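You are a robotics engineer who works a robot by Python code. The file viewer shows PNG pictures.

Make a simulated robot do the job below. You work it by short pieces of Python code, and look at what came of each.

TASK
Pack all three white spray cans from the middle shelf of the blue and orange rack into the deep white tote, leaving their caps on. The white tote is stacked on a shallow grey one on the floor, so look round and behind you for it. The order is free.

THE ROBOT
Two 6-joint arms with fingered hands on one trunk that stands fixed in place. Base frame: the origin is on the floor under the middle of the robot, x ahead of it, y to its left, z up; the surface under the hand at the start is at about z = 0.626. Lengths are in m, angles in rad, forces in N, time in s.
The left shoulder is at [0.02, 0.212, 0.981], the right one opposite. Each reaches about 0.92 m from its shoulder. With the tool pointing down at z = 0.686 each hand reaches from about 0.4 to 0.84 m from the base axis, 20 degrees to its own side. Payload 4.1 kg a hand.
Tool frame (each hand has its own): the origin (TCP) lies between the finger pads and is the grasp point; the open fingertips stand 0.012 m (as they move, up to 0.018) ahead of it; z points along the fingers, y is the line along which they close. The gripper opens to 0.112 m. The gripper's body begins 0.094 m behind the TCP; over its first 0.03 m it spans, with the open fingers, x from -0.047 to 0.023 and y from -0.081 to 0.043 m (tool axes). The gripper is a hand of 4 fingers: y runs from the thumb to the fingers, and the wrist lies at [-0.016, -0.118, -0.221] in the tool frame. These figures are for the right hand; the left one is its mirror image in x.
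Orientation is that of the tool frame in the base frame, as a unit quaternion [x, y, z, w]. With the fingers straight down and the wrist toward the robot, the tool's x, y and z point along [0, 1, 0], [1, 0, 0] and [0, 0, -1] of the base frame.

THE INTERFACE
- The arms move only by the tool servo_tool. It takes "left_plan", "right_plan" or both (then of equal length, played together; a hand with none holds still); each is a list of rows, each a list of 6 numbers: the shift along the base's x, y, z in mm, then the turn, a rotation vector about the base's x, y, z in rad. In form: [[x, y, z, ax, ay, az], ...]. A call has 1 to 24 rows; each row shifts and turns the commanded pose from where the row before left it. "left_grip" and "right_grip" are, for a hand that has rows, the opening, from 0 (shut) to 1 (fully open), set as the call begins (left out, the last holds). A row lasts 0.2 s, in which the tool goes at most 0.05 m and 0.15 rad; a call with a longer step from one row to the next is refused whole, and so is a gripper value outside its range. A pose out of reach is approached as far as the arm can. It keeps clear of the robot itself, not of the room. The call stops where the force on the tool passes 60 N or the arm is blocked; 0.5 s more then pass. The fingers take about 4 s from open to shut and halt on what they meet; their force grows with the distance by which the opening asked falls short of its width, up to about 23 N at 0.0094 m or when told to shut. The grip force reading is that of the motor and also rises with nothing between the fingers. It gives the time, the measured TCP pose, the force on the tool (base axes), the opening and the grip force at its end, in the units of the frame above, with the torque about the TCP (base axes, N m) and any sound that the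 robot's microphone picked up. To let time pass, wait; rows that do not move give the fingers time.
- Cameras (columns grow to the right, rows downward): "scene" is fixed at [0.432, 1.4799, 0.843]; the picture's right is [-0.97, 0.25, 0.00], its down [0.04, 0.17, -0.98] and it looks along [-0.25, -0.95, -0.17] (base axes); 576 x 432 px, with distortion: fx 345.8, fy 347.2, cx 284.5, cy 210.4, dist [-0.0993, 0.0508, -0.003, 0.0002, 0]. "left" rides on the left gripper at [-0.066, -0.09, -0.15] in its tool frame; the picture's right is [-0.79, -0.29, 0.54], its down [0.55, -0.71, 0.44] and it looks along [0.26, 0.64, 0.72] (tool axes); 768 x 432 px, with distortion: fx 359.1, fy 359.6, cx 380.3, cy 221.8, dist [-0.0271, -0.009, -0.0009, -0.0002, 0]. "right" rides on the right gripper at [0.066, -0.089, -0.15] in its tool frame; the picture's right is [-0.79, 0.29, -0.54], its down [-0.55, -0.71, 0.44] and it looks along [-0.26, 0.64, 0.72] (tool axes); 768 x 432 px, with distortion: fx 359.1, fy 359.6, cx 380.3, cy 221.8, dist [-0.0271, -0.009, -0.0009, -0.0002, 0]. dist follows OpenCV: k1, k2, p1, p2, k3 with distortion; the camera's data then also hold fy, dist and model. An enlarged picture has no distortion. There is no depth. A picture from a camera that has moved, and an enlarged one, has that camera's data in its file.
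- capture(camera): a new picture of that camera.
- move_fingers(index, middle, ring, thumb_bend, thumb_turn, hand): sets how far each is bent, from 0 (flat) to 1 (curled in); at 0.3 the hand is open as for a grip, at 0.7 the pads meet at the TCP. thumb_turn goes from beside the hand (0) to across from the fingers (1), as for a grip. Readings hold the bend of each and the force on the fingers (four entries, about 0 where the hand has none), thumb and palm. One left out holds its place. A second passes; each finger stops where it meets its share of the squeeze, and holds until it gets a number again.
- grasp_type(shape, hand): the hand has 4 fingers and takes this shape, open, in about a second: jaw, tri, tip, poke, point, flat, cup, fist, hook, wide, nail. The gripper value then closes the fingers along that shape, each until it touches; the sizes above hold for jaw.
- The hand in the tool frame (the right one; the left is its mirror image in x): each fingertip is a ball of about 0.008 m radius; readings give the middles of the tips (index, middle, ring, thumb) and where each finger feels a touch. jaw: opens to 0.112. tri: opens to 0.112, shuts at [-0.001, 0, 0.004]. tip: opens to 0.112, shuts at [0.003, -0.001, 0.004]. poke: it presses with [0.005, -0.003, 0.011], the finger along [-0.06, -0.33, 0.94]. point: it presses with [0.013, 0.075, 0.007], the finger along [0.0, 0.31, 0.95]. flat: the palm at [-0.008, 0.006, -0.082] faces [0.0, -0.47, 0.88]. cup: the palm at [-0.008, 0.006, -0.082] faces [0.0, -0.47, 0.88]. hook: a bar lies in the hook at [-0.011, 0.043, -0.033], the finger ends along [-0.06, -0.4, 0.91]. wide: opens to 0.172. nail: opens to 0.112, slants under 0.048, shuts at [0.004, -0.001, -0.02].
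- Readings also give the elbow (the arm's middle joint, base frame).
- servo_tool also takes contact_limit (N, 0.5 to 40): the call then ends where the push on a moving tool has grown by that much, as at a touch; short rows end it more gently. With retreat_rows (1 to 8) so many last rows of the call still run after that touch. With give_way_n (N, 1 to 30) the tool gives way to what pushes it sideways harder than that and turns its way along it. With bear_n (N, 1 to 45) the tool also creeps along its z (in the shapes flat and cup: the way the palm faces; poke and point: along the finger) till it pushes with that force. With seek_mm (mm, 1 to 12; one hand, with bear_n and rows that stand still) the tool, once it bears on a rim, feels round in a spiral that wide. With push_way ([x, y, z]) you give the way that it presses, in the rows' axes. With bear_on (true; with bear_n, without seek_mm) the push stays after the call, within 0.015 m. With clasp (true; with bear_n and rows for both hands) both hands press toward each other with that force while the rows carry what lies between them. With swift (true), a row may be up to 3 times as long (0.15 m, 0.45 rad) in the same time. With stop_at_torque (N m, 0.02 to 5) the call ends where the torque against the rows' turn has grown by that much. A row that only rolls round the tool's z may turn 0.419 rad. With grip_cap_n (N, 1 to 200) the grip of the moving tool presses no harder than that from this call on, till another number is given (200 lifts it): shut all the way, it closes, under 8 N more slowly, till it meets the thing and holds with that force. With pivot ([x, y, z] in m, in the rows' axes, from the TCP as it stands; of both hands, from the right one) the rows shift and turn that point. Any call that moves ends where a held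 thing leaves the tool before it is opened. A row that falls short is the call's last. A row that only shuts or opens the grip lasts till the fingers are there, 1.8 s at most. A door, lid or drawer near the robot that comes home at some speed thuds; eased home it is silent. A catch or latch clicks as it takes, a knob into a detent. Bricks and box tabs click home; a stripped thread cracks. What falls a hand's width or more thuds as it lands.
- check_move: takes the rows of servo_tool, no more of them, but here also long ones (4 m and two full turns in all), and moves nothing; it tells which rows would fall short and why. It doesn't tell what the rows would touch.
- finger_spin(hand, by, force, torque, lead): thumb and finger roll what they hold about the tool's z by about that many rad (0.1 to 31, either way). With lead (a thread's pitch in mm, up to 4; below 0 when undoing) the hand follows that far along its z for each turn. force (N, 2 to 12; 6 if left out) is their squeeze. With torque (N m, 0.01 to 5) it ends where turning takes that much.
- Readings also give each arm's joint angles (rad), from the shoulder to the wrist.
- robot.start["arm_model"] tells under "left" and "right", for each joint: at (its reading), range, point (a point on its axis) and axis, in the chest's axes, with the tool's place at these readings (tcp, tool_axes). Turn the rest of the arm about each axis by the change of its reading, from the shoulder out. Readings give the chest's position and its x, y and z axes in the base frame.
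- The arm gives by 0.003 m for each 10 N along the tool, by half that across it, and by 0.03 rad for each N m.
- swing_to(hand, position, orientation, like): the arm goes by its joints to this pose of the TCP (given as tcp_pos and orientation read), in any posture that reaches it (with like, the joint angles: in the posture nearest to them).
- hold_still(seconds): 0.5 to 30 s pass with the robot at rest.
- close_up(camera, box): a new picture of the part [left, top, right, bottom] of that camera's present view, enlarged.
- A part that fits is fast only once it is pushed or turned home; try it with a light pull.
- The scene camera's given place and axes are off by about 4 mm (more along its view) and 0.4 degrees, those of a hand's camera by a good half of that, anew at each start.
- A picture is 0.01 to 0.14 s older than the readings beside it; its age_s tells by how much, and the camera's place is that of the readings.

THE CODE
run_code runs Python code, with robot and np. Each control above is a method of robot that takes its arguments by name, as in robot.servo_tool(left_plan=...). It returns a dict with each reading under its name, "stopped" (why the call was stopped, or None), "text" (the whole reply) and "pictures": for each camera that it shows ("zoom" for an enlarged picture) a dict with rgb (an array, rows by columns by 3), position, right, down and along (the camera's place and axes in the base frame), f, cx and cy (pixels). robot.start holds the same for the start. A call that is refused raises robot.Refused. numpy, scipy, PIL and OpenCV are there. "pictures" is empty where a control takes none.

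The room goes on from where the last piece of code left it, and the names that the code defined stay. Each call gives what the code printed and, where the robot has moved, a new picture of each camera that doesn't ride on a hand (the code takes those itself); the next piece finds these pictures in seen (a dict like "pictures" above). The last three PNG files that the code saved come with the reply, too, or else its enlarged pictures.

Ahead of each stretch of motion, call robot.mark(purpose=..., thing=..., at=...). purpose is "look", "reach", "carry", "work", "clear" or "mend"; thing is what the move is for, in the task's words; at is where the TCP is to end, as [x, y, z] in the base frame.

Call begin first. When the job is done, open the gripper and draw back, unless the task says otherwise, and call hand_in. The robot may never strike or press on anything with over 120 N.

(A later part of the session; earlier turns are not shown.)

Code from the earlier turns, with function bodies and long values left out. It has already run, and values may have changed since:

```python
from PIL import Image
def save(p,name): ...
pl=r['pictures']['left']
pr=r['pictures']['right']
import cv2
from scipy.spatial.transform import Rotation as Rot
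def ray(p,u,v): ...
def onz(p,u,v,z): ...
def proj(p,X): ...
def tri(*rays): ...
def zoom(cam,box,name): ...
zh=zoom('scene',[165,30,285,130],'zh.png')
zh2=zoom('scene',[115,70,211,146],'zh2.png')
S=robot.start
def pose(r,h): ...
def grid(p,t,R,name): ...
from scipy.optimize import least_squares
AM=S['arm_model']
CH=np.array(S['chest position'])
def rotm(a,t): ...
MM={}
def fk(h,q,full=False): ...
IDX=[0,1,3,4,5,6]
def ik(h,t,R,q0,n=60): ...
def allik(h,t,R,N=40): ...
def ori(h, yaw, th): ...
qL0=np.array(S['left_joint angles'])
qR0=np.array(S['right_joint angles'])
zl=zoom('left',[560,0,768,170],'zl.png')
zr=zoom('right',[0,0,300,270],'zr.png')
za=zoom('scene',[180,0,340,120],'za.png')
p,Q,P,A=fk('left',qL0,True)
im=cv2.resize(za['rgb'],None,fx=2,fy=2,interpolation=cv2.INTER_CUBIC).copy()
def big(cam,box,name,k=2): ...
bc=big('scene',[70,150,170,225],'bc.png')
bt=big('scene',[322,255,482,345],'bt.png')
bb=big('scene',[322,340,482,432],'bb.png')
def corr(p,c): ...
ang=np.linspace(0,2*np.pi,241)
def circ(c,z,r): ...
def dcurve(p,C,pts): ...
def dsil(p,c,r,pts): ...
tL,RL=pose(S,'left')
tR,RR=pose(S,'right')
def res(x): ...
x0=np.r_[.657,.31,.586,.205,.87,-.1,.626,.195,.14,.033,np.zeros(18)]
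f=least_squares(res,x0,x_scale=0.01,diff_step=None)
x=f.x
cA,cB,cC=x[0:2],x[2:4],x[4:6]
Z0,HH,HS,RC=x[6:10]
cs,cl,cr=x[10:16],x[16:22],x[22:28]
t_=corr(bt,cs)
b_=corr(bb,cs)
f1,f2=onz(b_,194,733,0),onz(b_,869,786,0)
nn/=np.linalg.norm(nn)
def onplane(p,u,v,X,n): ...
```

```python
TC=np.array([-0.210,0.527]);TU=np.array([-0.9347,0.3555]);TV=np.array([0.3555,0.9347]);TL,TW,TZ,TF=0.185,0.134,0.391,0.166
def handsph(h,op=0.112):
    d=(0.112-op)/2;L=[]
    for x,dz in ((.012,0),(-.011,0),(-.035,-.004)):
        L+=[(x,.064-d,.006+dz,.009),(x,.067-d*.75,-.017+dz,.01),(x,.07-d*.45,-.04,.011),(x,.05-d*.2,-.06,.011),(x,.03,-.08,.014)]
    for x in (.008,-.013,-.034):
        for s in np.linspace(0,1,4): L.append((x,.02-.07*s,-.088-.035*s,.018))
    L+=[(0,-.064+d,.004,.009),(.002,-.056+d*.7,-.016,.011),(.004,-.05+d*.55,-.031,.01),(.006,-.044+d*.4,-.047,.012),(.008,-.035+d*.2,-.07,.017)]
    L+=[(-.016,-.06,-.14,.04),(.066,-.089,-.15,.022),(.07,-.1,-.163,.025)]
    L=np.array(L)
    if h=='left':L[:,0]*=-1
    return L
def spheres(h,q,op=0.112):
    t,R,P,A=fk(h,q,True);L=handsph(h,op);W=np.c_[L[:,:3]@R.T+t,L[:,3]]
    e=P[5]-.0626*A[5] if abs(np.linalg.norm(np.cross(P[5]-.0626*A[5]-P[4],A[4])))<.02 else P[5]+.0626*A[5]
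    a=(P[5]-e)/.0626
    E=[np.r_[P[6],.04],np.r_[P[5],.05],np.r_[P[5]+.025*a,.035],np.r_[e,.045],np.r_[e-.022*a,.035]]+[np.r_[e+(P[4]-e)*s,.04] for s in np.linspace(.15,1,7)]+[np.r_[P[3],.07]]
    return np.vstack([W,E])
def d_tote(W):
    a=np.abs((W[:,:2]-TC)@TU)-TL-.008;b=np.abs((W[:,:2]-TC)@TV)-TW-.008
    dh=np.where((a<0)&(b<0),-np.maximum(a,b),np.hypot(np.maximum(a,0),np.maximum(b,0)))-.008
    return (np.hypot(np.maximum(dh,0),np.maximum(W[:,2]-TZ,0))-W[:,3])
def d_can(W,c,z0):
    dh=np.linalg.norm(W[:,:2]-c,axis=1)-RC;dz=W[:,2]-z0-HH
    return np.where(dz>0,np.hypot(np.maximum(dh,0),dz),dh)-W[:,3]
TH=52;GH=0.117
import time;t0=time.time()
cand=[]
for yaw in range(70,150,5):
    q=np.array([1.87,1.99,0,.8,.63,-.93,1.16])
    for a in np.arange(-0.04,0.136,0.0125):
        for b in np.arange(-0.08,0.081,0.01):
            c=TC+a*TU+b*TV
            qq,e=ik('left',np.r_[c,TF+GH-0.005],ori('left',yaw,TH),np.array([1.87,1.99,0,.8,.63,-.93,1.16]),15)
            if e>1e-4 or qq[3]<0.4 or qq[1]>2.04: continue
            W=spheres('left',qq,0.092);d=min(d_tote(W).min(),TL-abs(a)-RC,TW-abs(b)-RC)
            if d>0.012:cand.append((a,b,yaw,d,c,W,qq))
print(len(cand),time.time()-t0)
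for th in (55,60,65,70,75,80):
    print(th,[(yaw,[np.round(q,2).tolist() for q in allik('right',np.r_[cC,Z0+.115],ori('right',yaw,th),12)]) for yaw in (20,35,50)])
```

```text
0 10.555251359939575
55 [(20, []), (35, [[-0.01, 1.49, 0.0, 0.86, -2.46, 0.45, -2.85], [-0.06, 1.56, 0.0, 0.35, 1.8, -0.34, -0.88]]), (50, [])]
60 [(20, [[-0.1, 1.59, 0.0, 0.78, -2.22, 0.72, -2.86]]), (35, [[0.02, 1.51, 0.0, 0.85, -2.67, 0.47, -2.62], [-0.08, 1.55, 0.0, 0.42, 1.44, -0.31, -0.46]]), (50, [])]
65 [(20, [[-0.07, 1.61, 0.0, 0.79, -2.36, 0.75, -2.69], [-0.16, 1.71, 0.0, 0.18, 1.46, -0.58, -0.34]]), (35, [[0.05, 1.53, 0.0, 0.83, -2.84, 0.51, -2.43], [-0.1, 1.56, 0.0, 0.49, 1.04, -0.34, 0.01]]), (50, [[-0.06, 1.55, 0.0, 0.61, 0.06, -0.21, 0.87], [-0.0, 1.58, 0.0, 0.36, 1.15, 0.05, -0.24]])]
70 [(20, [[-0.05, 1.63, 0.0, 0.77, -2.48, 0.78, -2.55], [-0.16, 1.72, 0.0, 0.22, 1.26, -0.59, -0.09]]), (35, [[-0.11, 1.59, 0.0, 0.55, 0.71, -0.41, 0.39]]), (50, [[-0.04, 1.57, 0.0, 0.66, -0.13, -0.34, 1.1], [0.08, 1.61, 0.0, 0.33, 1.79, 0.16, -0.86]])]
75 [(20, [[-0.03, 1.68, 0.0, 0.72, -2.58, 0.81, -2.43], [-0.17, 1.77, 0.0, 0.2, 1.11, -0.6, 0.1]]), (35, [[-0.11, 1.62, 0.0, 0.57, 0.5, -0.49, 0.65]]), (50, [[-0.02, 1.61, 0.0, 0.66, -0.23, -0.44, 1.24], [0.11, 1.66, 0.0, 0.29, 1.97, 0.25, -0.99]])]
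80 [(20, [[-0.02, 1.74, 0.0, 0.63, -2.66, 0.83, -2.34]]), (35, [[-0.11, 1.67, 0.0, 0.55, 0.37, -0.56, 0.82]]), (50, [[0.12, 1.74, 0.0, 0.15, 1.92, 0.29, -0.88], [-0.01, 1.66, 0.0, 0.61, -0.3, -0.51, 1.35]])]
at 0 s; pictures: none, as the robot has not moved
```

```python
nH=len(handsph('left'))
for TH in (40,50):
  for yaw in (90,105,120):
    for a,b in ((.13,.07),(.13,0),(.13,-.07),(.07,.07),(.07,0),(0,.07)):
        c=TC+a*TU+b*TV
        for qq in allik('left',np.r_[c,TF+GH],ori('left',yaw,TH),10):
            W=spheres('left',qq,0.092);d=d_tote(W);i=d.argmin()
            print(TH,yaw,a,b,np.round(qq,2),round(d[i],3),i-nH,np.round([(W[i,:2]-TC)@TU,(W[i,:2]-TC)@TV,W[i,2]],3),'hand',round(d[:nH].min(),3))
```

```text
40 90 0.13 -0.07 [ 2.1   1.99  0.    0.94  0.21 -0.96  1.19] -0.04 -3 [ 0.038 -0.144  0.38 ] hand -0.04
40 90 0.07 0.07 [ 1.8   1.91  0.    0.85  0.61 -0.83  1.  ] 0.033 -8 [0.02  0.092 0.28 ] hand 0.033
40 90 0.07 0 [ 1.89  1.94  0.    1.02  0.44 -0.99  1.15] 0.01 1 [-0.096 -0.103  0.442] hand 0.02
40 90 0 0.07 [ 1.93  1.88  0.    1.27 -2.79  1.16 -1.9 ] 0.005 1 [-0.166 -0.033  0.442] hand 0.033
40 90 0 0.07 [ 1.67  1.9   0.    1.01  0.7  -0.97  1.07] -0.0 3 [-0.191  0.024  0.436] hand 0.033
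40 105 0.13 0.07 [ 2.02  1.91  0.    0.88 -2.53  0.8  -2.06] -0.005 -35 [0.181 0.049 0.286] hand -0.005
40 105 0.13 0 [ 2.14  1.91  0.    1.04 -2.73  0.91 -1.92] -0.005 -35 [ 0.181 -0.021  0.286] hand -0.005
40 105 0.13 0 [ 1.92  1.94  0.    0.72  0.83 -0.72  0.91] -0.005 -35 [ 0.181 -0.021  0.286] hand -0.005
40 105 0.13 -0.07 [ 2.01  1.96  0.    0.89  0.6  -0.84  1.12] -0.025 0 [-0.001 -0.122  0.399] hand -0.024
40 105 0.07 0.07 [ 1.93  1.86  0.    1.11 -2.51  0.95 -1.95] 0.021 -8 [0.028 0.104 0.28 ] hand 0.021
40 105 0.07 0 [ 2.05  1.89  0.    1.23 -2.68  1.07 -1.85] 0.026 3 [-0.099 -0.114  0.459] hand 0.037
40 105 0 0.07 [ 1.8   1.84  0.    1.28 -2.43  1.08 -1.85] 0.001 1 [-0.187  0.014  0.442] hand 0.021
40 120 0.13 0.07 [ 1.9   1.94  0.    0.78 -2.03  0.77 -2.24] 0.002 -35 [0.174 0.036 0.286] hand 0.002
40 120 0.13 0 [ 2.02  1.89  0.    1.04 -2.33  0.86 -1.97] 0.002 -35 [ 0.174 -0.034  0.286] hand 0.002
40 120 0.13 -0.07 [ 2.15  1.9   0.    1.15 -2.54  0.95 -1.84] -0.018 -12 [ 0.079 -0.138  0.329] hand -0.018
40 120 0.07 0.07 [ 1.81  1.86  0.    1.04 -2.08  0.88 -2.04] 0.012 -8 [0.038 0.113 0.28 ] hand 0.012
40 120 0.07 0 [ 1.93  1.85  0.    1.23 -2.31  0.98 -1.84] 0.029 1 [-0.125 -0.006  0.442] hand 0.039
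40 120 0 0.07 [ 1.68  1.83  0.    1.21 -2.04  0.97 -1.9 ] 0.001 1 [-0.195  0.064  0.442] hand 0.012
40 120 0 0.07 [ 1.62  1.89  0.    0.69  1.52 -0.87  0.67] 0.001 1 [-0.195  0.064  0.442] hand 0.012
50 90 0.07 0.07 [ 1.8   2.03  0.    0.71  0.53 -0.94  1.15] 0.011 3 [-0.132 -0.     0.41 ] hand 0.033
50 90 0.07 0 [ 1.89  2.06  0.    0.88  0.38 -1.1   1.28] -0.027 1 [-0.105 -0.126  0.413] hand 0.005
50 90 0 0.07 [ 1.95  1.99  0.    1.12 -2.84  1.27 -1.79] -0.026 1 [-0.175 -0.056  0.413] hand 0.033
50 105 0.13 0.07 [ 2.02  2.05  0.    0.69 -2.58  0.88 -1.94] -0.005 -35 [0.181 0.048 0.288] hand -0.005
50 105 0.13 0 [ 2.15  2.03  0.    0.88 -2.78  1.01 -1.81] -0.011 3 [-0.054 -0.136  0.425] hand -0.005
50 105 0.07 0.07 [ 1.93  1.98  0.    0.97 -2.55  1.07 -1.83] 0.008 1 [-0.131 -0.007  0.413] hand 0.021
50 105 0.07 0 [ 2.05  2.    0.    1.1  -2.72  1.19 -1.74] -0.007 3 [-0.112 -0.134  0.429] hand 0.032
50 105 0 0.07 [ 1.79  1.95  0.    1.15 -2.45  1.21 -1.74] -0.028 1 [-0.201 -0.007  0.413] hand 0.021
50 120 0.13 0 [ 2.01  2.    0.    0.9  -2.36  0.97 -1.86] 0.002 -35 [ 0.174 -0.034  0.288] hand 0.002
50 120 0.13 -0.07 [ 2.14  2.01  0.    1.02 -2.56  1.07 -1.73] -0.018 -12 [ 0.073 -0.142  0.314] hand -0.018
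50 120 0.07 0.07 [ 1.8   1.98  0.    0.89 -2.12  1.   -1.92] -0.004 1 [-0.144  0.048  0.413] hand 0.011
50 120 0.07 0 [ 1.91  1.96  0.    1.11 -2.32  1.1  -1.73] -0.004 1 [-0.144 -0.022  0.413] hand 0.039
50 120 0 0.07 [ 1.66  1.94  0.    1.08 -2.05  1.09 -1.79] -0.024 1 [-0.214  0.048  0.413] hand 0.011
at 0 s; pictures: none, as the robot has not moved
```

```python
def lie_ori(head,th,phi):
    # head: direction of can's cap (deg); th: grasp tilt; phi: roll about can axis (positive = wrist more overhead)
    a=np.array([np.cos(np.radians(head)),np.sin(np.radians(head)),0]);t=np.radians(th)
    n=np.array([0,0,-1.]);z=n*np.sin(t)-a*np.cos(t);x=-a*np.sin(t)-n*np.cos(t);y=np.cross(z,x)
    return rotm(a,np.radians(-phi))@np.stack([x,y,z],1)
R=lie_ori(0,90,15);print(R@[.016,-.118,-.221])
hu=np.degrees(np.arctan2(TU[1],TU[0]))
for head,pos in ((hu,[(a,b) for a in(-.05,0,.05) for b in(-.07,0,.07)]),(hu+90,[(a,b) for a in(-.11,-.05,0,.05,.11) for b in(0,)]),(hu-90,[(a,0) for a in(-.11,-.05,0,.05,.11)])):
  for th in (60,80):
    for a,b in pos:
        c=TC+a*TU+b*TV;R=lie_ori(head,th,12);best=[]
        for qq in allik('left',np.r_[c,TF+.03],R,8):
            W=spheres('left',qq,0.092);d=d_tote(W);i=d.argmin();best.append((round(d[i],3).item(),int(i-nH),np.round(qq,2).tolist()))
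        print(round(head),th,a,b,best)
```

```text
[-0.016  -0.0568  0.244 ]
159 60 -0.05 -0.07 []
159 60 -0.05 0 []
159 60 -0.05 0.07 []
159 60 0 -0.07 []
159 60 0 0 []
159 60 0 0.07 []
159 60 0.05 -0.07 []
159 60 0.05 0 []
159 60 0.05 0.07 []
159 80 -0.05 -0.07 []
159 80 -0.05 0 []
159 80 -0.05 0.07 []
159 80 0 -0.07 []
159 80 0 0 []
159 80 0 0.07 []
159 80 0.05 -0.07 []
159 80 0.05 0 []
159 80 0.05 0.07 []
249 60 -0.11 0 [(-0.025, -1, [2.09, 2.01, 0.0, 1.01, -1.5, -0.81, -1.23])]
249 60 -0.05 0 []
249 60 0 0 []
249 60 0.05 0 []
249 60 0.11 0 []
249 80 -0.11 0 [(-0.01, -23, [2.02, 1.91, 0.0, 1.02, -1.78, -0.57, -0.7])]
249 80 -0.05 0 []
249 80 0 0 []
249 80 0.05 0 []
249 80 0.11 0 []
69 60 -0.11 0 [(-0.025, -1, [1.57, 1.98, 0.0, 0.81, -1.2, 0.64, 2.18])]
69 60 -0.05 0 []
69 60 0 0 []
69 60 0.05 0 []
69 60 0.11 0 []
69 80 -0.11 0 [(-0.017, -1, [1.79, 1.86, 0.0, 1.22, -2.36, 0.54, -2.94])]
69 80 -0.05 0 []
69 80 0 0 [(0.012, -1, [1.96, 1.91, 0.0, 0.93, -2.2, 0.37, 2.98])]
69 80 0.05 0 [(0.012, -1, [1.98, 2.01, 0.0, 0.67, -1.76, 0.29, 2.49])]
69 80 0.11 0 []
at 0 s; pictures: none, as the robot has not moved
```

```python
def wrist_seeds(h,R,qa):
    q=np.array(qa,float);q[4:]=0;t,Q,P,A=fk(h,q,True)
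    a,b=A[4],A[5];s=np.sign(A[6]@a);B=np.stack([np.cross(b,a),b,a],1)
    e=Rot.from_matrix(B.T@R@Q.T@B).as_euler('ZYZ');out=[]
    for E in (e,np.array([e[0]+np.pi,-e[1],e[2]+np.pi])):
        E=(E+np.pi)%(2*np.pi)-np.pi;qq=q.copy();qq[4:]=[E[0],E[1],s*E[2]];out.append(qq)
    return out
def ik2(h,t,R,qa):
    out=[]
    for s in wrist_seeds(h,R,qa):
        q,e=ik(h,t,R,s,25)
        if e<1e-4 and not any(np.abs(q-o).max()<.02 for o in out):out.append(q)
    return out
qT=[1.9,1.93,0,.9,0,0,0]
R=ori('left',100,40);print([np.abs(fk('left',s)[1]-R).max() for s in wrist_seeds('left',R,qT)])
for head,pos in ((hu,[(a,b) for a in(-.05,0,.05) for b in(-.07,0,.07)]),(hu-180,[(a,b) for a in(-.05,0,.05) for b in(-.07,0,.07)]),(hu+90,[(a,b) for a in(-.11,-.05,0,.05,.11) for b in(0,)]),(hu-90,[(a,0) for a in(-.11,-.07,-.03,0,.05,.11)])):
  for th in (60,80):
    for a,b in pos:
        c=TC+a*TU+b*TV;R=lie_ori(head,th,8);best=[]
        for qq in ik2('left',np.r_[c,TF+.03],R,qT):
            W=spheres('left',qq,0.092);d=d_tote(W);i=d.argmin();best.append((round(d[i],3).item(),int(i-nH),np.round(qq,2).tolist()))
        if best:print(round(head),th,a,b,best)
```

```text
[np.float64(3.165079698000395e-05), np.float64(1.8026325232484153e-05)]
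-21 60 -0.05 0 [(-0.025, -1, [2.06, 2.03, 0.0, 0.95, 2.85, 0.88, 2.43]), (-0.03, 3, [1.74, 2.03, 0.0, 1.0, 0.07, -0.92, -0.77])]
-21 60 -0.05 0.07 [(-0.028, 3, [1.66, 2.01, 0.0, 0.81, 0.18, -0.72, -0.83])]
-21 60 0 0 [(-0.01, 3, [2.13, 2.05, 0.0, 0.76, 2.71, 0.72, 2.54]), (-0.014, 4, [1.84, 2.04, 0.0, 0.89, -0.05, -0.82, -0.75])]
-21 60 0 0.07 [(-0.011, -33, [1.76, 2.05, 0.0, 0.65, 0.07, -0.59, -0.8])]
-21 80 -0.05 -0.07 [(-0.028, 0, [2.02, 1.99, 0.0, 1.18, -0.5, -0.9, -0.4])]
-21 80 -0.05 0 [(0.012, 1, [1.9, 1.95, 0.0, 1.08, -0.43, -0.77, -0.32])]
-21 80 -0.05 0.07 [(-0.011, -33, [1.81, 1.95, 0.0, 0.9, -0.41, -0.6, -0.23])]
-21 80 0 -0.07 [(-0.028, 0, [2.12, 2.0, 0.0, 1.03, -0.66, -0.79, -0.3])]
-21 80 0 0 [(0.012, 1, [2.0, 1.98, 0.0, 0.91, -0.62, -0.67, -0.2])]
-21 80 0 0.07 [(-0.011, -33, [1.91, 2.01, 0.0, 0.69, -0.67, -0.5, -0.04])]
249 80 -0.11 0 [(-0.007, -23, [2.07, 1.98, 0.0, 0.84, -2.03, -0.68, -0.47])]
69 60 -0.11 0 [(-0.03, 1, [1.55, 2.0, 0.0, 0.78, -1.24, 0.7, 2.25])]
69 80 -0.11 0 [(-0.025, -1, [1.66, 1.92, 0.0, 0.76, 1.61, -0.49, -0.58])]
69 80 -0.07 0 [(-0.001, 1, [1.75, 1.93, 0.0, 0.67, 1.68, -0.45, -0.75])]
69 80 -0.03 0 [(0.012, -1, [1.84, 1.96, 0.0, 0.55, 1.83, -0.42, -1.0])]
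69 80 0 0 [(0.012, -1, [1.91, 2.0, 0.0, 0.42, 2.0, -0.41, -1.25])]
69 80 0.05 0 [(0.012, -1, [1.98, 2.0, 0.0, 0.71, -1.95, 0.36, 2.7])]
at 0 s; pictures: none, as the robot has not moved
```

```python
def d_tote(W):
    a=np.abs((W[:,:2]-TC)@TU)-TL-.008;b=np.abs((W[:,:2]-TC)@TV)-TW-.008
    dh=np.where((a<0)&(b<0),-np.maximum(a,b),np.hypot(np.maximum(a,0),np.maximum(b,0)))-.008
    return (np.hypot(np.maximum(dh,0),np.maximum(W[:,2]-TZ,0))-W[:,3])
def scan(TH,GH,br):
    cand=[]
    for yaw in range(50,171,10):
        R=ori('left',yaw,TH);sd=[s for s in wrist_seeds('left',R,qT) if s[5]*br>0][0]
        for a in np.arange(-0.06,0.136,0.015):
            for b in np.arange(-0.075,0.081,0.015):
                c=TC+a*TU+b*TV;t=np.r_[c,TF+GH]
                L=handsph('left',.092);W=np.c_[L[:,:3]@R.T+t,L[:,3]]
                if d_tote(W).min()<.01:continue
                qq,e=ik('left',t,R,sd,14)
                if e>1e-4 or qq[3]<0.35 or qq[1]>2.04 or abs(qq[4])>2.8: continue
                W=spheres('left',qq,0.092);d=min(d_tote(W).min(),TL-abs(a)-RC,TW-abs(b)-RC)
                if d>0.01:cand.append((a,b,yaw,d,c,W,qq))
    return cand
def best3(cand):
    n=len(cand);D=np.zeros((n,n));C=np.array([c[4] for c in cand]);d0=np.array([c[3] for c in cand])
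    for j,c in enumerate(cand):
        W=c[5];dh=np.linalg.norm(W[None,:,:2]-C[:,None],axis=2)-RC;dz=W[None,:,2]-TF-HH
        D[:,j]=np.minimum((np.where(dz>0,np.hypot(np.maximum(dh,0),dz),dh)-W[None,:,3]).min(1),np.linalg.norm(C-c[4],axis=1)-2*RC)
    best=(-1,)
    for i in range(n):
        v=np.minimum(np.minimum(D[i],d0),d0[i]);M=np.minimum(np.minimum(v[:,None],v[None]),D);k=np.unravel_index(M.argmax(),M.shape)
        if M[k]>best[0]:best=(M[k],i,*k)
    return best
CAND={}
for TH in (35,40,45):
    for br in (1,-1):
        t0=time.time();cand=CAND[TH,br]=scan(TH,.122,br)
        if len(cand)<3:print(TH,br,'none');continue
        b=best3(cand);print(TH,br,len(cand),round(b[0],3),[(np.round(cand[i][:4],3).tolist(),np.round(cand[i][6],2).tolist()) for i in b[1:]],round(time.time()-t0))
```

```text
35 1 439 0.024 [([0.075, 0.075, 60.0, 0.026], [2.24, 1.9, 0.0, 0.84, 2.69, 0.81, -1.95]), ([0.075, -0.015, 110.0, 0.026], [2.05, 1.82, 0.0, 1.32, -2.59, 1.0, -1.89]), ([-0.015, -0.03, 160.0, 0.026], [1.63, 1.78, 0.0, 1.16, -1.17, 0.77, -2.11])] 2
35 -1 577 0.026 [([0.09, 0.075, 90.0, 0.026], [1.84, 1.86, 0.0, 0.83, 0.68, -0.71, 0.86]), ([0.075, -0.015, 110.0, 0.026], [1.84, 1.85, 0.0, 0.96, 0.97, -0.79, 0.94]), ([-0.015, -0.03, 160.0, 0.026], [1.75, 1.84, 0.0, 0.66, 2.21, -0.95, 0.5])] 2
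40 1 279 0.02 [([0.075, 0.075, 100.0, 0.02], [1.97, 1.85, 0.0, 1.11, -2.64, 0.96, -1.95]), ([0.12, -0.03, 150.0, 0.02], [1.85, 1.92, 0.0, 0.81, -1.42, 0.83, -2.3]), ([0.03, -0.015, 150.0, 0.02], [1.7, 1.83, 0.0, 1.11, -1.46, 0.85, -2.02])] 1
40 -1 305 0.018 [([0.105, 0.075, 100.0, 0.018], [1.83, 1.91, 0.0, 0.65, 0.93, -0.69, 0.77]), ([0.105, -0.015, 110.0, 0.022], [1.88, 1.9, 0.0, 0.85, 0.91, -0.8, 0.98]), ([0.015, -0.03, 160.0, 0.018], [1.77, 1.93, 0.0, 0.47, 2.18, -1.03, 0.48])] 1
45 1 125 0.011 [([0.06, 0.075, 100.0, 0.02], [1.95, 1.9, 0.0, 1.1, -2.65, 1.06, -1.87]), ([0.135, -0.015, 140.0, 0.011], [1.9, 1.95, 0.0, 0.83, -1.75, 0.86, -2.12]), ([0.06, -0.03, 140.0, 0.013], [1.81, 1.87, 0.0, 1.17, -1.86, 0.94, -1.81])] 1
45 -1 118 0.003 [([0.045, 0.075, 80.0, 0.011], [1.82, 1.95, 0.0, 0.94, 0.34, -1.03, 1.16]), ([0.12, 0.015, 120.0, 0.012], [1.85, 1.97, 0.0, 0.53, 1.31, -0.76, 0.7]), ([0.06, -0.03, 140.0, 0.013], [1.78, 1.93, 0.0, 0.62, 1.68, -0.9, 0.72])] 1
at 0 s; pictures: none, as the robot has not moved
```

```python
s2=corr(zh2,cs);r2=corr(pr,cr)
for n,a,b,wpx in (('cmc',(272,236),(528,255),0),('tmcp',(290,309),(412,362),35),('tip_ip',(308,360),(355,410),30),('imcp',(180,256),(497,158),36),('ipip',(167,325),(425,180),30),('itip',(150,388),(385,202),24),('meta',(276,265),(478,300),46)):
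    X,e=tri(ray(s2,*a),ray(r2,*b));print(n,RR.T@(X-tR),np.round(e,4),'r',wpx/2/s2['f']*((X-s2['position'])@s2['along'])*.94)
hb=big('right',[280,90,768,432],'hb.png',1)
```

```text
cmc [ 0.0119 -0.0318 -0.1057] [0.0004 0.0004] r 0.0
tmcp [ 0.0036 -0.0456 -0.0559] [0.0007 0.0007] r 0.012021060214042208
tip_ip [ 0.0003 -0.0575 -0.0205] [0.0001 0.0001] r 0.010423780411383136
imcp [ 0.0065  0.0315 -0.0863] [0.0019 0.0019] r 0.011855187929540472
ipip [ 0.0125  0.0469 -0.0406] [0.0008 0.0008] r 0.009828715594109557
itip [0.0127 0.0613 0.0031] [0.0006 0.0006] r 0.007849758211841095
meta [ 0.0077 -0.0352 -0.0862] [0.0004 0.0004] r 0.01563079722792649
at 0 s; pictures: hb.png
```

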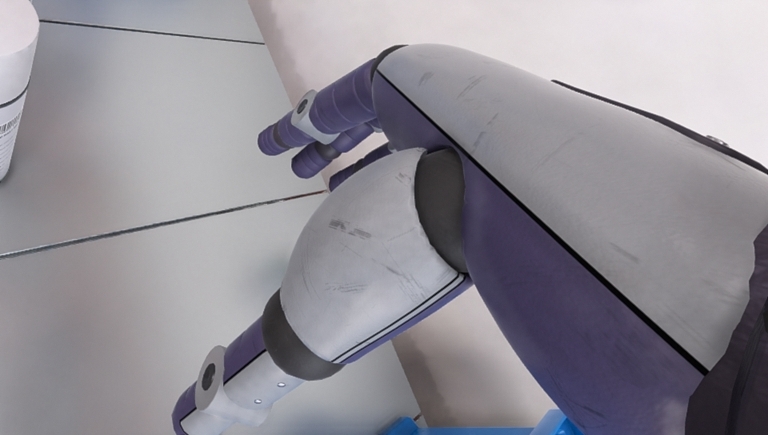

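```python
def handsph(h,op=0.112):
    d=(0.112-op)/2;L=[]
    for x,dz,yp in ((.012,0,.047),(-.011,0,.07),(-.035,-.004,.06)):
        L+=[(x,.064-d,.005+dz,.008),(x,(.064+yp)/2-d*.75,-.017+dz,.009),(x,yp-d*.4,-.04,.011),(x,(.03+yp)/2-d*.2,-.063,.011),(x,.031,-.086,.013)]
    for x in (.008,-.013,-.034):
        for s in np.linspace(0,1,4): L.append((x,.02-.07*s,-.094-.03*s,.017))
    L+=[(0,-.064+d,.004,.008),(0,-.0575+d*.75,-.02,.0105),(.002,-.052+d*.6,-.038,.01),(.004,-.0456+d*.45,-.056,.012),(.008,-.035+d*.2,-.086,.016)]
    L+=[(-.016,-.065,-.143,.038),(.066,-.089,-.15,.022),(.07,-.1,-.163,.025)]
    L=np.array(L)
    if h=='left':L[:,0]*=-1
    return L
TH=38;GH=.113
cand=[c for c in scan(TH,GH,-1) if c[6][3]>.5];b=best3(cand)
print(round(b[0],3),[(np.round(cand[i][:4],3).tolist(),np.round(cand[i][6],2).tolist()) for i in b[1:]])
last=S
def rows_from(poses,start):
    t,R=start;rows=[]
    for p,Q in poses:
        rows.append(np.r_[(p-t)*1000,Rot.from_matrix(Q@R.T).as_rotvec()].round(5).tolist());t,R=p,Q
    return rows
def resample(poses,vmax=.04,wmax=.13,ease=(2,3)):
    # dense poses -> row poses with eased ends
    c=[0]
    for (p,Q),(p2,Q2) in zip(poses,poses[1:]):
        c.append(c[-1]+max(np.linalg.norm(p2-p)/vmax,Rot.from_matrix(Q2@Q.T).magnitude()/wmax,1e-9))
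    c=np.array(c);n=1
    while True:
        i=np.arange(n);w=np.minimum(1,np.minimum((i+1)/(ease[0]+1),(n-i)/(ease[1]+1)))
        if w.sum()>=c[-1]:break
        n+=1
    out=[]
    for s in np.cumsum(w)/w.sum()*c[-1]:
        k=min(np.searchsorted(c,s)-1,len(c)-2);out.append(interp(poses[k],poses[k+1],(s-c[k])/(c[k+1]-c[k])))
    return out
def interp(a,b,s):
    return a[0]+(b[0]-a[0])*s,Rot.from_rotvec(s*Rot.from_matrix(b[1]@a[1].T).as_rotvec()).as_matrix()@a[1]
def line(a,b,n=20): return [interp(a,b,s) for s in np.linspace(0,1,n)]
def track(h,poses,q):
    Q=[];E=[]
    for p,R in poses:
        q,e=ik(h,p,R,q);Q.append(q);E.append(e)
    return np.array(Q),max(E)
def show(r,h):
    global last;last=r
    print('stopped:',r['stopped'],'t',r['time'])
    for k in r:
        if k.startswith(h) and k[len(h)+1:] not in('elbow','shape'):print('  ',k,r[k])
        elif not k.startswith(('left','right','chest')) and k not in('stopped','time','text','pictures'):print('  ',k,r[k])
RA=ori('left',-50,TH);gA=np.r_[cA,Z0+GH];preA=gA-.125*RA[:,2]
qpre,e=ik('left',preA,RA,[.2,.8,0,1.9,.1,-.7,.6]);print(qpre,e)
Q,e=track('left',line((preA,RA),(gA,RA),6),qpre);print(Q[-1],e)
for q in Q:
    W=spheres('left',q);print(d_can(W,cA,Z0).min().round(3),d_can(W,cB,Z0).min().round(3))
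dense=[fk('left',qL0+(qpre-qL0)*s) for s in np.linspace(0,1,60)]
print(np.array([d[0] for d in dense[::8]]))
print([min(d_can(spheres('left',qL0+(qpre-qL0)*s),c,Z0).min() for c in(cA,cB)).round(3) for s in np.linspace(0,1,12)])
rows=rows_from(resample(dense),pose(S,'left'));print(len(rows))
print(robot.check_move(left_plan=rows)['text'])
```

```text
0.018 [([0.06, 0.075, 70.0, 0.026], [1.9, 1.93, 0.0, 0.94, 0.13, -0.93, 1.06]), ([0.12, -0.03, 130.0, 0.019], [1.92, 1.93, 0.0, 0.54, 1.58, -0.72, 0.48]), ([0.03, -0.03, 150.0, 0.018], [1.79, 1.91, 0.0, 0.57, 2.01, -0.92, 0.49])]
[ 0.2719  0.5785  0.      1.9095  0.0296 -0.289   0.4545] 2.258900481934808e-06
[ 0.2013  0.8806  0.      1.7499  0.1562 -0.4345  0.3826] 3.3777633137708033e-06
0.052 0.089
0.04 0.076
0.031 0.063
0.022 0.051
0.013 0.041
0.005 0.032
[[0.376  0.52   0.9352]
 [0.4103 0.5038 0.9233]
 [0.4451 0.4857 0.9121]
 [0.4797 0.4662 0.9012]
 [0.5131 0.4456 0.8899]
 [0.5445 0.4242 0.8774]
 [0.573  0.4019 0.863 ]
 [0.5978 0.3785 0.8462]]
[np.float64(0.292), np.float64(0.267), np.float64(0.242), np.float64(0.218), np.float64(0.194), np.float64(0.17), np.float64(0.148), np.float64(0.127), np.float64(0.106), np.float64(0.087), np.float64(0.069), np.float64(0.052)]
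10
every row is in reach
left fingertips at the last pose, as now bent (base frame): [[0.662, 0.401, 0.844], [0.651, 0.416, 0.83], [0.638, 0.432, 0.819], [0.558, 0.328, 0.838]]
at 0 s; pictures: scene
```

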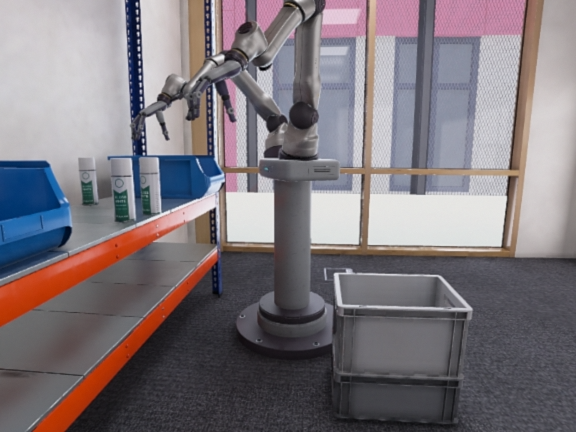

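```python
def detJ(h,q):
    p,Q,P,A=fk(h,q,True);return np.linalg.det(np.vstack([np.cross(A[IDX],p-P[IDX]).T,A[IDX].T]))
print([round(detJ('left',qL0+(qpre-qL0)*s),4).item() for s in np.linspace(0,1,12)])
Q,e=track('left',dense,qL0);print(Q[-1],e)
if np.abs(Q[-1]-qpre).max()<.05:
    robot.mark(purpose='reach',thing='first white spray can',at=gA.round(3).tolist())
    r=robot.servo_tool(left_plan=rows,left_grip=1.0);show(r,'left')
    p1=robot.capture(camera='left')['pictures']['left']
    def overlay(p,c,cans,name):
        im=p['rgb'].copy();pp=corr(p,c)
        for cc,z0 in cans:
            for z in (0,HS,HH):
                cv2.polylines(im,[proj(pp,circ(cc,z0+z,RC)).round().astype(np.int32)],False,(255,0,0),1)
        Image.fromarray(im).save(name)
    overlay(p1,cl,[(cA,Z0),(cB,Z0),(cC,Z0)],'o.png')
```

```text
[-0.002, -0.001, 0.0003, 0.0018, 0.0034, 0.0051, 0.0067, 0.0083, 0.0096, 0.0108, 0.0119, 0.0128]
[ 0.2719  0.5785  0.      1.9095  0.0296 -0.289   0.4545] 9.992117799480686e-06
stopped: None t 2.5
   left_tcp_pos [0.6069, 0.3696, 0.8402]
   left_orientation [0.399, 0.857, -0.138, 0.296]
   left_wrist_force [-0.4, 0.7, 0.3]
   left_wrist_torque [-0.02, 0.04, -0.05]
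   left_opening 0.1117
   left_grip_force 0.1
   left_bend [0.3, 0.3, 0.3, 0.3, 0.97]
   left_finger forces [0.1, 0.1, 0.1, 0.1, 0.1, 0.1]
   left_fingertips [[-0.0123, 0.063, 0.0045], [0.0109, 0.0641, 0.0046], [0.0341, 0.0633, -0.0001], [0.0, -0.064, 0.0025]]
   left_joint angles [0.274, 0.583, 0.0, 1.911, 0.019, -0.298, 0.466]
   left joints allow a turn about the tool's z of [2.618, 0.0]
at 2 s; pictures: scene, o.png
```

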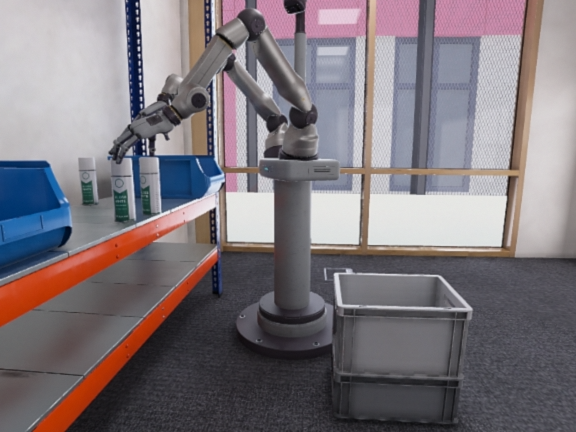

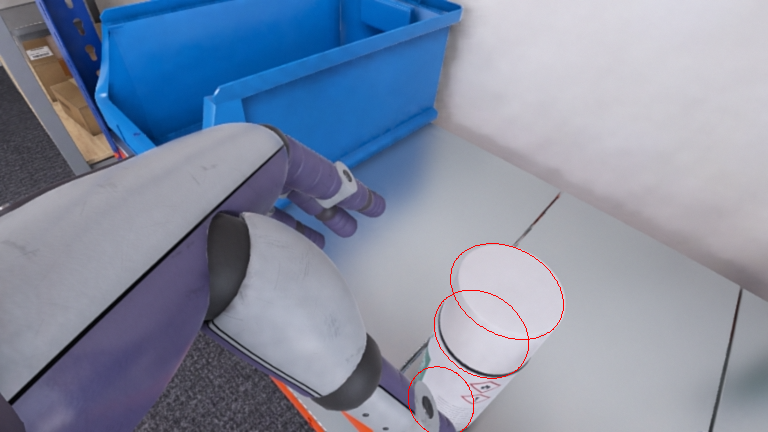

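```python
cur={'left':(preA,RA),'right':pose(S,'right')}
rows=rows_from(resample(line(cur['left'],(gA,RA)),vmax=.03,ease=(1,3)),cur['left'])
r=robot.servo_tool(left_plan=rows);show(r,'left')
p2=robot.capture(camera='left')['pictures']['left'];overlay(p2,cl,[(cA,Z0)],'o.png')
if r['stopped'] is None and max(r['left_finger forces'])<1:
    r=robot.servo_tool(left_plan=[[0]*6],left_grip=0.45);show(r,'left')
    p3=robot.capture(camera='left')['pictures']['left'];overlay(p3,cl,[(cA,Z0)],'o2.png')
    z=big('scene',[70,110,220,230],'z.png');overlay(z,cs,[(cA,Z0)],'z.png')
```

```text
stopped: None t 4.3
   left_tcp_pos [0.6547, 0.3106, 0.7408]
   left_orientation [0.399, 0.857, -0.138, 0.296]
   left_wrist_force [0.5, -0.2, -0.1]
   left_wrist_torque [-0.02, 0.0, 0.01]
   left_opening 0.1117
   left_grip_force 0.0
   left_bend [0.3, 0.3, 0.3, 0.3, 0.97]
   left_finger forces [0.0, 0.0, 0.0, 0.1, 0.0, 0.1]
   left_fingertips [[-0.0123, 0.063, 0.0045], [0.0109, 0.0641, 0.0046], [0.0341, 0.0633, -0.0001], [0.0, -0.064, 0.0025]]
   left_joint angles [0.202, 0.885, 0.0, 1.754, 0.145, -0.443, 0.393]
   left joints allow a turn about the tool's z of [2.269, 0.0]
stopped: None t 6.0
   left_tcp_pos [0.6545, 0.3106, 0.7411]
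   left_orientation [0.399, 0.857, -0.138, 0.296]
   left_wrist_force [-1.0, -2.1, 0.9]
   left_mean force [-0.16, 0.01, -0.01]
   left_wrist_torque [0.05, 0.02, 0.0]
   left_opening 0.0575
   left_grip_force 20.9
   left_bend [0.49, 0.49, 0.54, 0.5, 1.0]
   left_finger forces [11.9, 8.5, 0.1, 0.0, 20.6, 0.0]
   left_fingertips [[-0.009, 0.036, 0.0041], [0.0113, 0.0364, 0.0035], [0.0308, 0.0314, 0.0], [-0.0005, -0.0389, 0.0032]]
   left_touch [[-0.0089, 0.0324, 0.0045], [0.0105, 0.0319, 0.0047], None, [-0.0003, -0.0334, 0.003]]
   left_joint angles [0.202, 0.883, 0.0, 1.754, 0.147, -0.445, 0.391]
   left joints allow a turn about the tool's z of [2.269, 0.0]
at 6 s; pictures: scene, o.png, o2.png, z.png
```

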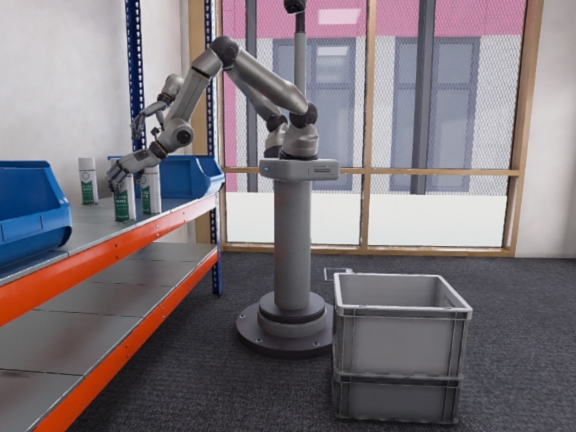

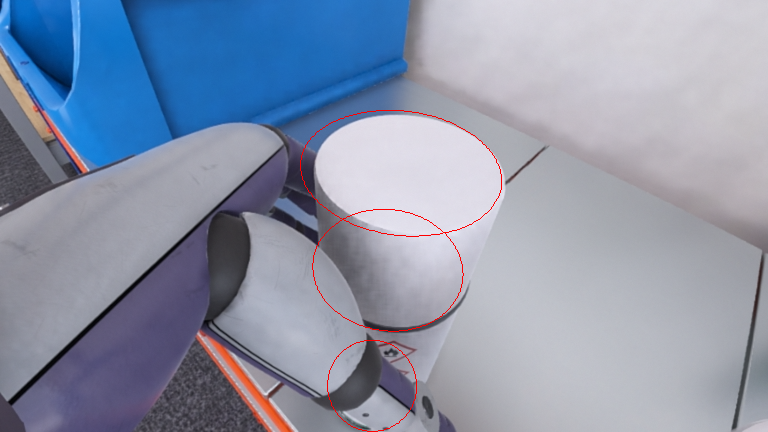

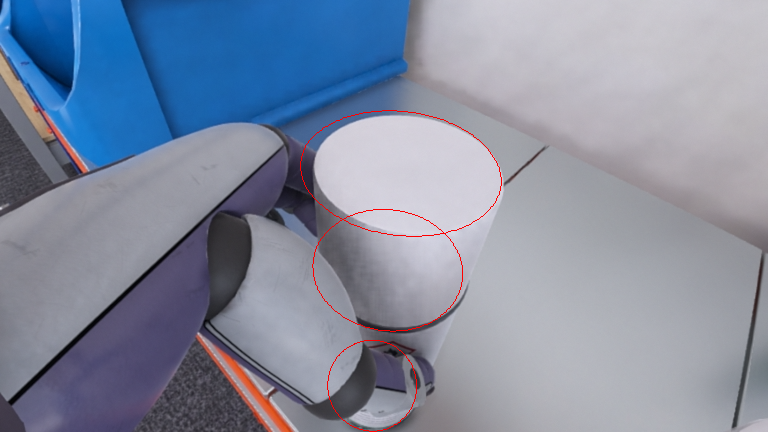

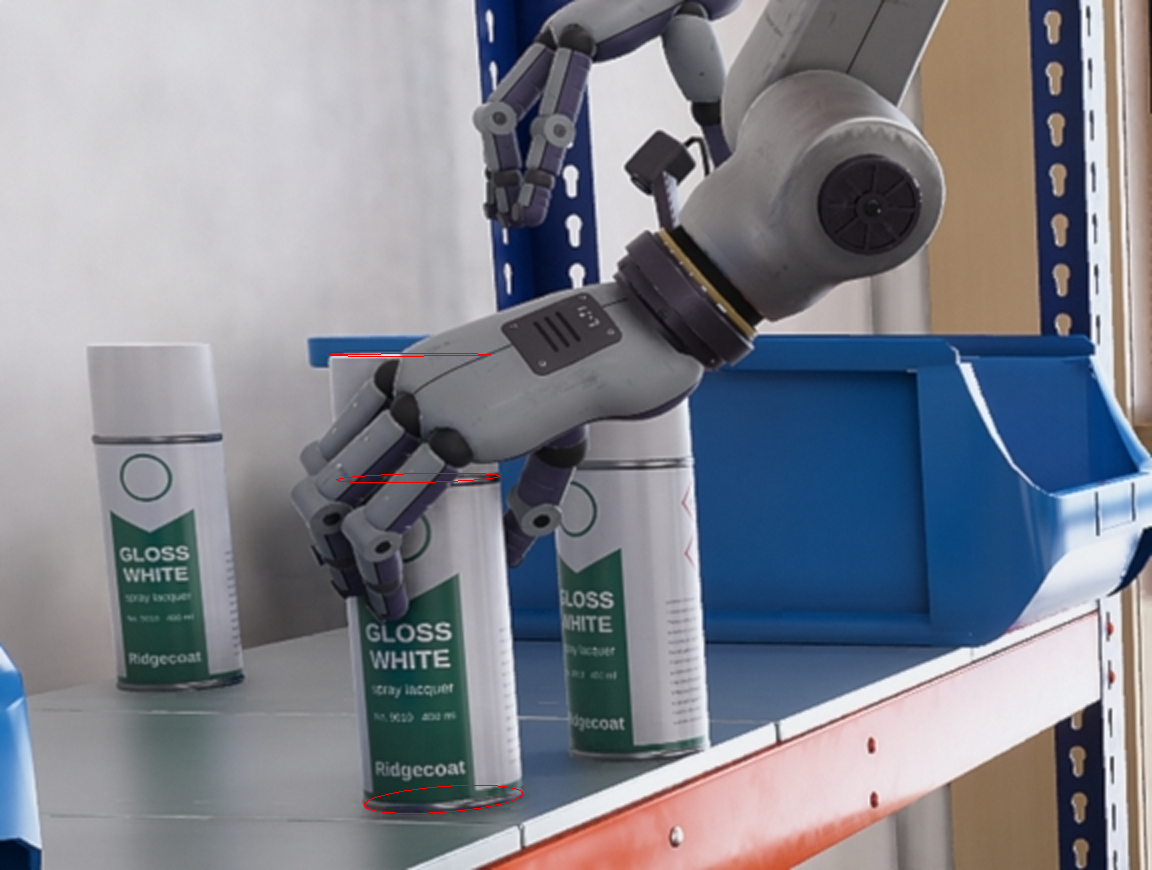

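```python
cur['left']=(gA,RA)
def handsph(h,op=0.112):
    d=(0.112-op)/2;L=[]
    for x,dz,yp in ((.012,0,.05),(-.011,0,.07),(-.035,-.004,.06)):
        L+=[(x,.064-d,.005+dz,.008),(x,(.064+yp)/2-d*.55,-.017+dz,.009),(x,yp-d*.15,-.04,.011),(x,(.03+yp)/2-d*.1,-.063,.011),(x,.031,-.086,.013)]
    for x in (.008,-.013,-.034):
        for s in np.linspace(0,1,4): L.append((x,.02-.07*s,-.094-.03*s,.017))
    L+=[(0,-.064+d,.004,.008),(0,-.0575+d*.45,-.02,.0105),(.002,-.052+d*.3,-.038,.01),(.004,-.0456,-.056,.012),(.008,-.035,-.086,.016)]
    L+=[(-.016,-.065,-.143,.038),(.066,-.089,-.15,.022),(.07,-.1,-.163,.025)]
    L=np.array(L)
    if h=='left':L[:,0]*=-1
    return L
from scipy.optimize import minimize
def evalspots(v,fixed=[],verbose=False):
    cs_=[np.array(c) for c in fixed];out=[]
    for a,b,yaw in np.reshape(v,(-1,3)):
        c=TC+a*TU+b*TV;R=ori('left',yaw*1000,TH)
        q,e=ik('left',np.r_[c,TF+GH],R,[s for s in wrist_seeds('left',R,qT) if s[5]<0][0],30)
        W=spheres('left',q,.09);d=d_tote(W)
        o=[d[:nH].min(),d[nH:].min(),TL-abs(a)-RC,TW-abs(b)-RC]+[d_can(W,k,TF).min() for k in cs_]+[np.linalg.norm(c-k)-2*RC for k in cs_]+[.02+(q[3]-.55)*.05-e*10,.02+(2.0-q[1])*.2]
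        if verbose:print(np.round([a,b,yaw*1000],3),c,np.round(q,2),round(detJ('left',q),4),np.round(o,3))
        out+=o;cs_.append(c)
    return np.array(out)
def optspots(v0,fixed=[]):
    f=minimize(lambda v:np.log(np.exp(-evalspots(v,fixed)/.002).sum()),v0,method='Nelder-Mead',options=dict(maxfev=700,initial_simplex=np.vstack([v0,v0+.008*np.eye(len(v0))])))
    evalspots(f.x,fixed,True);print();return f.x
V1=optspots(np.array([.07,.075,.075,.12,-.03,.13,.03,-.03,.15]))
V2=optspots(np.array([.09,.075,.09,.08,-.015,.11,-.005,-.03,.155]))
```

```text
[ 0.061  0.078 81.47 ] [-0.2396  0.622 ] [ 1.82  1.91  0.    0.89  0.44 -0.85  1.01] 0.0237 [0.034 0.037 0.091 0.023 0.037 0.038]
[  0.118  -0.025 127.352] [-0.3289  0.5453] [ 1.91  1.93  0.    0.57  1.51 -0.71  0.53] 0.0196 [0.021 0.067 0.035 0.076 0.024 0.053 0.021 0.034]
[  0.032  -0.029 150.587] [-0.2499  0.511 ] [ 1.79  1.92  0.    0.54  2.02 -0.92  0.48] 0.0236 [0.021 0.019 0.121 0.072 0.024 0.045 0.046 0.021 0.02  0.037]

[ 0.062  0.079 74.714] [-0.2399  0.6228] [ 1.86  1.92  0.    0.91  0.26 -0.89  1.05] 0.0243 [0.039 0.041 0.09  0.023 0.038 0.036]
[  0.118  -0.025 127.462] [-0.3291  0.5452] [ 1.91  1.93  0.    0.57  1.51 -0.71  0.53] 0.0196 [0.021 0.067 0.035 0.076 0.025 0.053 0.021 0.034]
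[  0.032  -0.028 150.331] [-0.2502  0.512 ] [ 1.79  1.92  0.    0.54  2.02 -0.92  0.47] 0.0235 [0.022 0.019 0.12  0.073 0.025 0.044 0.046 0.021 0.02  0.037]
at 6 s; pictures: none, as the robot has not moved
```

```python
from scipy.interpolate import PchipInterpolator
SPOT=[(TC+a*TU+b*TV,y) for a,b,y in ((.062,.077,80),(.117,-.025,127),(.032,-.029,150))]
SH=np.array([.02,.2113])
def sm(s): s=np.clip(s,0,1);return s*s*(3-2*s)
def polar(p): d=p[:2]-SH;return np.linalg.norm(d),np.arctan2(d[1],d[0])
def arc(p0,y0,p1,y1,zs,n=120,s0=0.0,s1=1.0):
    # swing about the left shoulder; zs = [(s,z),...]
    r0,a0=polar(p0);r1,a1=polar(p1);Z=PchipInterpolator(*zip(*([(0,p0[2])]+zs+[(1,p1[2])])));out=[]
    for s in np.linspace(0,1,n):
        u=sm((s-s0)/(s1-s0));r=r0+(r1-r0)*u;a=a0+(a1-a0)*u
        out.append((np.r_[SH+r*np.array([np.cos(a),np.sin(a)]),Z(s)],ori('left',y0+(y1-y0)*u,TH)))
    return out
E0=np.array([.5264,.1239]);ED=np.array([.7081,.6646])-E0;ED/=np.linalg.norm(ED);ED=np.array([.34,.9404]);EN=np.array([ED[1],-ED[0]])
print('bin corner',tri(ray(corr(pl,cl),443,150),ray(corr(S['pictures']['scene'],cs),62,246)),'bin back',onz(corr(p1,cl),436,121,Z0))
def d_box(W,lo,hi):
    X=np.c_[(W[:,:2]-E0)@ED,(W[:,:2]-E0)@EN,W[:,2]]
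    return np.linalg.norm(np.maximum(np.maximum(np.array(lo)-X,X-np.array(hi)),0),axis=1)-W[:,3]
def audit(h,poses,q,cans,held=None,op=.112,qo=None):
    Q,e=track(h,poses,q);D={}
    for q,(t,R) in zip(Q,poses):
        W=spheres(h,q,op)
        if held is not None: W=np.vstack([W]+[np.r_[t[:2],t[2]-held+z,RC] for z in np.linspace(0.01,.19,7)])
        d=dict(tote=d_tote(W).min(),shelf=d_box(W[:nH+13],[-.8,-.01,0],[1,.48,Z0]).min(),binL=d_box(W,[.5,-.01,0],[1,.48,.85]).min(),binR=d_box(W,[-.8,-.01,0],[-.36,.48,.85]).min())
        for i,(c,z) in enumerate(cans):d['can%d'%i]=d_can(W,c,z).min()
        if qo is not None:
            O=spheres('right' if h=='left' else 'left',qo);d['other']=(np.linalg.norm(W[:,None,:3]-O[None,:,:3],axis=2)-W[:,None,3]-O[None,:,3]).min()
        d['det']=detJ(h,q)
        for k in d:D[k]=min(D.get(k,9),round(float(d[k]),3))
    print('ikerr',round(e,4),D,'qend',Q[-1].round(2),'maxdq',np.abs(np.diff(Q,axis=0)).max(0).round(2),'rows',len(poses))
def chk(h,poses):
    if len(poses)>24: poses=[poses[i] for i in np.linspace(0,len(poses)-1,24).round().astype(int)]
    print(robot.check_move(**{h+'_plan':rows_from(poses,cur[h])})['text'].split('\n')[0:3])
ZA=TZ+GH+.045
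def carry_path(p0,y0,k):
    return resample(arc(p0,y0,np.r_[SPOT[k][0],ZA],SPOT[k][1],[(.13,p0[2]+.05),(.35,p0[2]+.06),(.85,ZA+.06)],s0=.05,s1=.97),vmax=.048,wmax=.14,ease=(2,2))
P=carry_path(gA,-50,0)
audit('left',P,last['left_joint angles'],[(cB,Z0)],GH,.065,qR0);chk('left',P)
print(np.array([p[0] for p in P]))
```

```text
bin corner (array([0.7387, 0.6285, 0.6307]), [np.float64(0.001918751378420307), np.float64(0.0019187513784202838)]) bin back [1.1551 0.471  0.6276]
ikerr 0.0 {'tote': 0.047, 'shelf': 0.098, 'binL': 0.098, 'binR': 0.475, 'can0': 0.051, 'other': 0.219, 'det': 0.015} qend [ 1.89  1.16  0.    2.05  0.25 -1.24  1.18] maxdq [0.08 0.09 0.   0.06 0.08 0.06 0.07] rows 28
['every row is in reach', 'left fingertips at the last pose, as now bent (base frame): [[-0.274, 0.637, 0.552], [-0.278, 0.622, 0.539], [-0.275, 0.603, 0.53], [-0.202, 0.617, 0.547]]']
[[ 0.6554  0.3104  0.7565]
 [ 0.6525  0.3203  0.7845]
 [ 0.6376  0.3638  0.7936]
 [ 0.619   0.4074  0.7966]
 [ 0.5971  0.4494  0.7984]
 [ 0.572   0.4896  0.7996]
 [ 0.544   0.5279  0.8003]
 [ 0.513   0.5638  0.8006]
 [ 0.4793  0.5971  0.8002]
 [ 0.4431  0.6276  0.7979]
 [ 0.4046  0.6551  0.7939]
 [ 0.3642  0.6793  0.7883]
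 [ 0.3221  0.7     0.7814]
 [ 0.2786  0.7171  0.7733]
 [ 0.2341  0.7305  0.7641]
 [ 0.1888  0.7401  0.7538]
 [ 0.1431  0.7459  0.7425]
 [ 0.0973  0.7477  0.7302]
 [ 0.0519  0.7456  0.717 ]
 [ 0.007   0.7397  0.7029]
 [-0.0369  0.73    0.6877]
 [-0.0795  0.7167  0.6716]
 [-0.1203  0.6999  0.6543]
 [-0.159   0.6798  0.6357]
 [-0.1952  0.6569  0.6153]
 [-0.2272  0.6325  0.5905]
 [-0.2403  0.6212  0.5648]
 [-0.2406  0.621   0.549 ]]
at 6 s; pictures: scene
```

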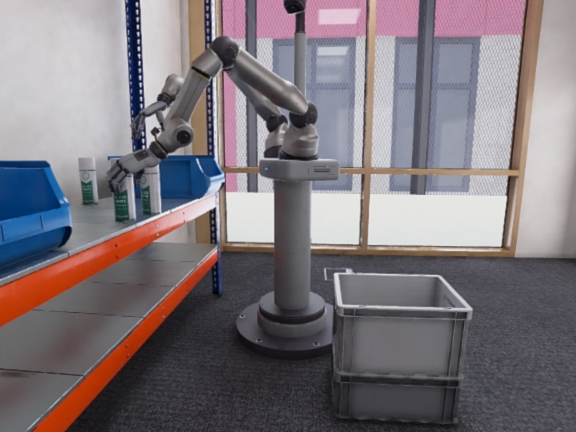

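```python
def go(h,poses,**kw):
    for i in range(0,len(poses),24):
        part=poses[i:i+24]
        r=robot.servo_tool(**{h+'_plan':rows_from(part,cur[h])},**kw)
        cur[h]=part[-1] if r['stopped'] is None else pose(r,h)
        if r['stopped'] is not None:break
    show(r,h);return r
def arc(p0,y0,p1,y1,zs,n=120,s0=0.0,s1=1.0,dip=0.1):
    r0,a0=polar(p0);r1,a1=polar(p1);Z=PchipInterpolator(*zip(*([(0,p0[2])]+zs+[(1,p1[2])])));out=[]
    for s in np.linspace(0,1,n):
        u=sm((s-s0)/(s1-s0));r=r0+(r1-r0)*u-dip*4*u*(1-u);a=a0+(a1-a0)*u
        out.append((np.r_[SH+r*np.array([np.cos(a),np.sin(a)]),Z(s)],ori('left',y0+(y1-y0)*u,TH)))
    return out
def carry_path(p0,y0,k,dip=.1):
    return resample(arc(p0,y0,np.r_[SPOT[k][0],ZA],SPOT[k][1],[(.25,p0[2]),(.8,ZA+.04)],dip=dip),vmax=.049,wmax=.145,ease=(2,2))
robot.mark(purpose='carry',thing='first white spray can',at=np.r_[SPOT[0][0],TF+GH].round(3).tolist())
up=gA+[0,0,.045]
r=go('left',resample(line(cur['left'],(up,RA)),vmax=.025,ease=(1,1)),left_grip=0.4)
p4=robot.capture(camera='left')['pictures']['left'];overlay(p4,cl,[(cA,Z0+.045)],'o2.png')
z=big('scene',[70,110,220,230],'z.png');overlay(z,cs,[(cA,Z0+.045)],'z.png')
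P=carry_path(up,-50,0)
audit('left',P,last['left_joint angles'],[(cB,Z0)],GH,.065,qR0);chk('left',P)
```

```text
stopped: None t 7.1
   left_tcp_pos [0.6559, 0.3102, 0.7856]
   left_orientation [0.399, 0.857, -0.138, 0.297]
   left_wrist_force [0.4, -0.3, -3.8]
   left_wrist_torque [-0.01, -0.01, -0.01]
   left_opening 0.056
   left_grip_force 22.4
   left_bend [0.5, 0.49, 0.54, 0.5, 1.0]
   left_finger forces [12.9, 8.7, 0.3, 0.0, 21.5, 0.1]
   left_fingertips [[-0.009, 0.036, 0.0041], [0.0113, 0.0364, 0.0035], [0.0309, 0.0306, 0.0004], [0.0011, -0.0391, 0.0034]]
   left_touch [[-0.0085, 0.0315, 0.0044], [0.0099, 0.0321, 0.005], [0.0283, 0.0248, 0.0023], [0.0004, -0.0333, 0.0036]]
   left_joint angles [0.171, 0.787, 0.0, 1.752, 0.258, -0.353, 0.298]
   left joints allow a turn about the tool's z of [2.269, 0.0]
ikerr 0.0 {'tote': 0.047, 'shelf': 0.128, 'binL': 0.136, 'binR': 0.493, 'can0': 0.061, 'other': 0.221, 'det': 0.016} qend [ 1.89  1.16  0.    2.05  0.25 -1.24  1.18] maxdq [0.09 0.06 0.   0.09 0.02 0.08 0.05] rows 24
['every row is in reach', 'left fingertips at the last pose, as now bent (base frame): [[-0.274, 0.637, 0.551], [-0.278, 0.622, 0.539], [-0.274, 0.603, 0.529], [-0.202, 0.616, 0.546]]']
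at 7 s; pictures: scene, o2.png, z.png
```

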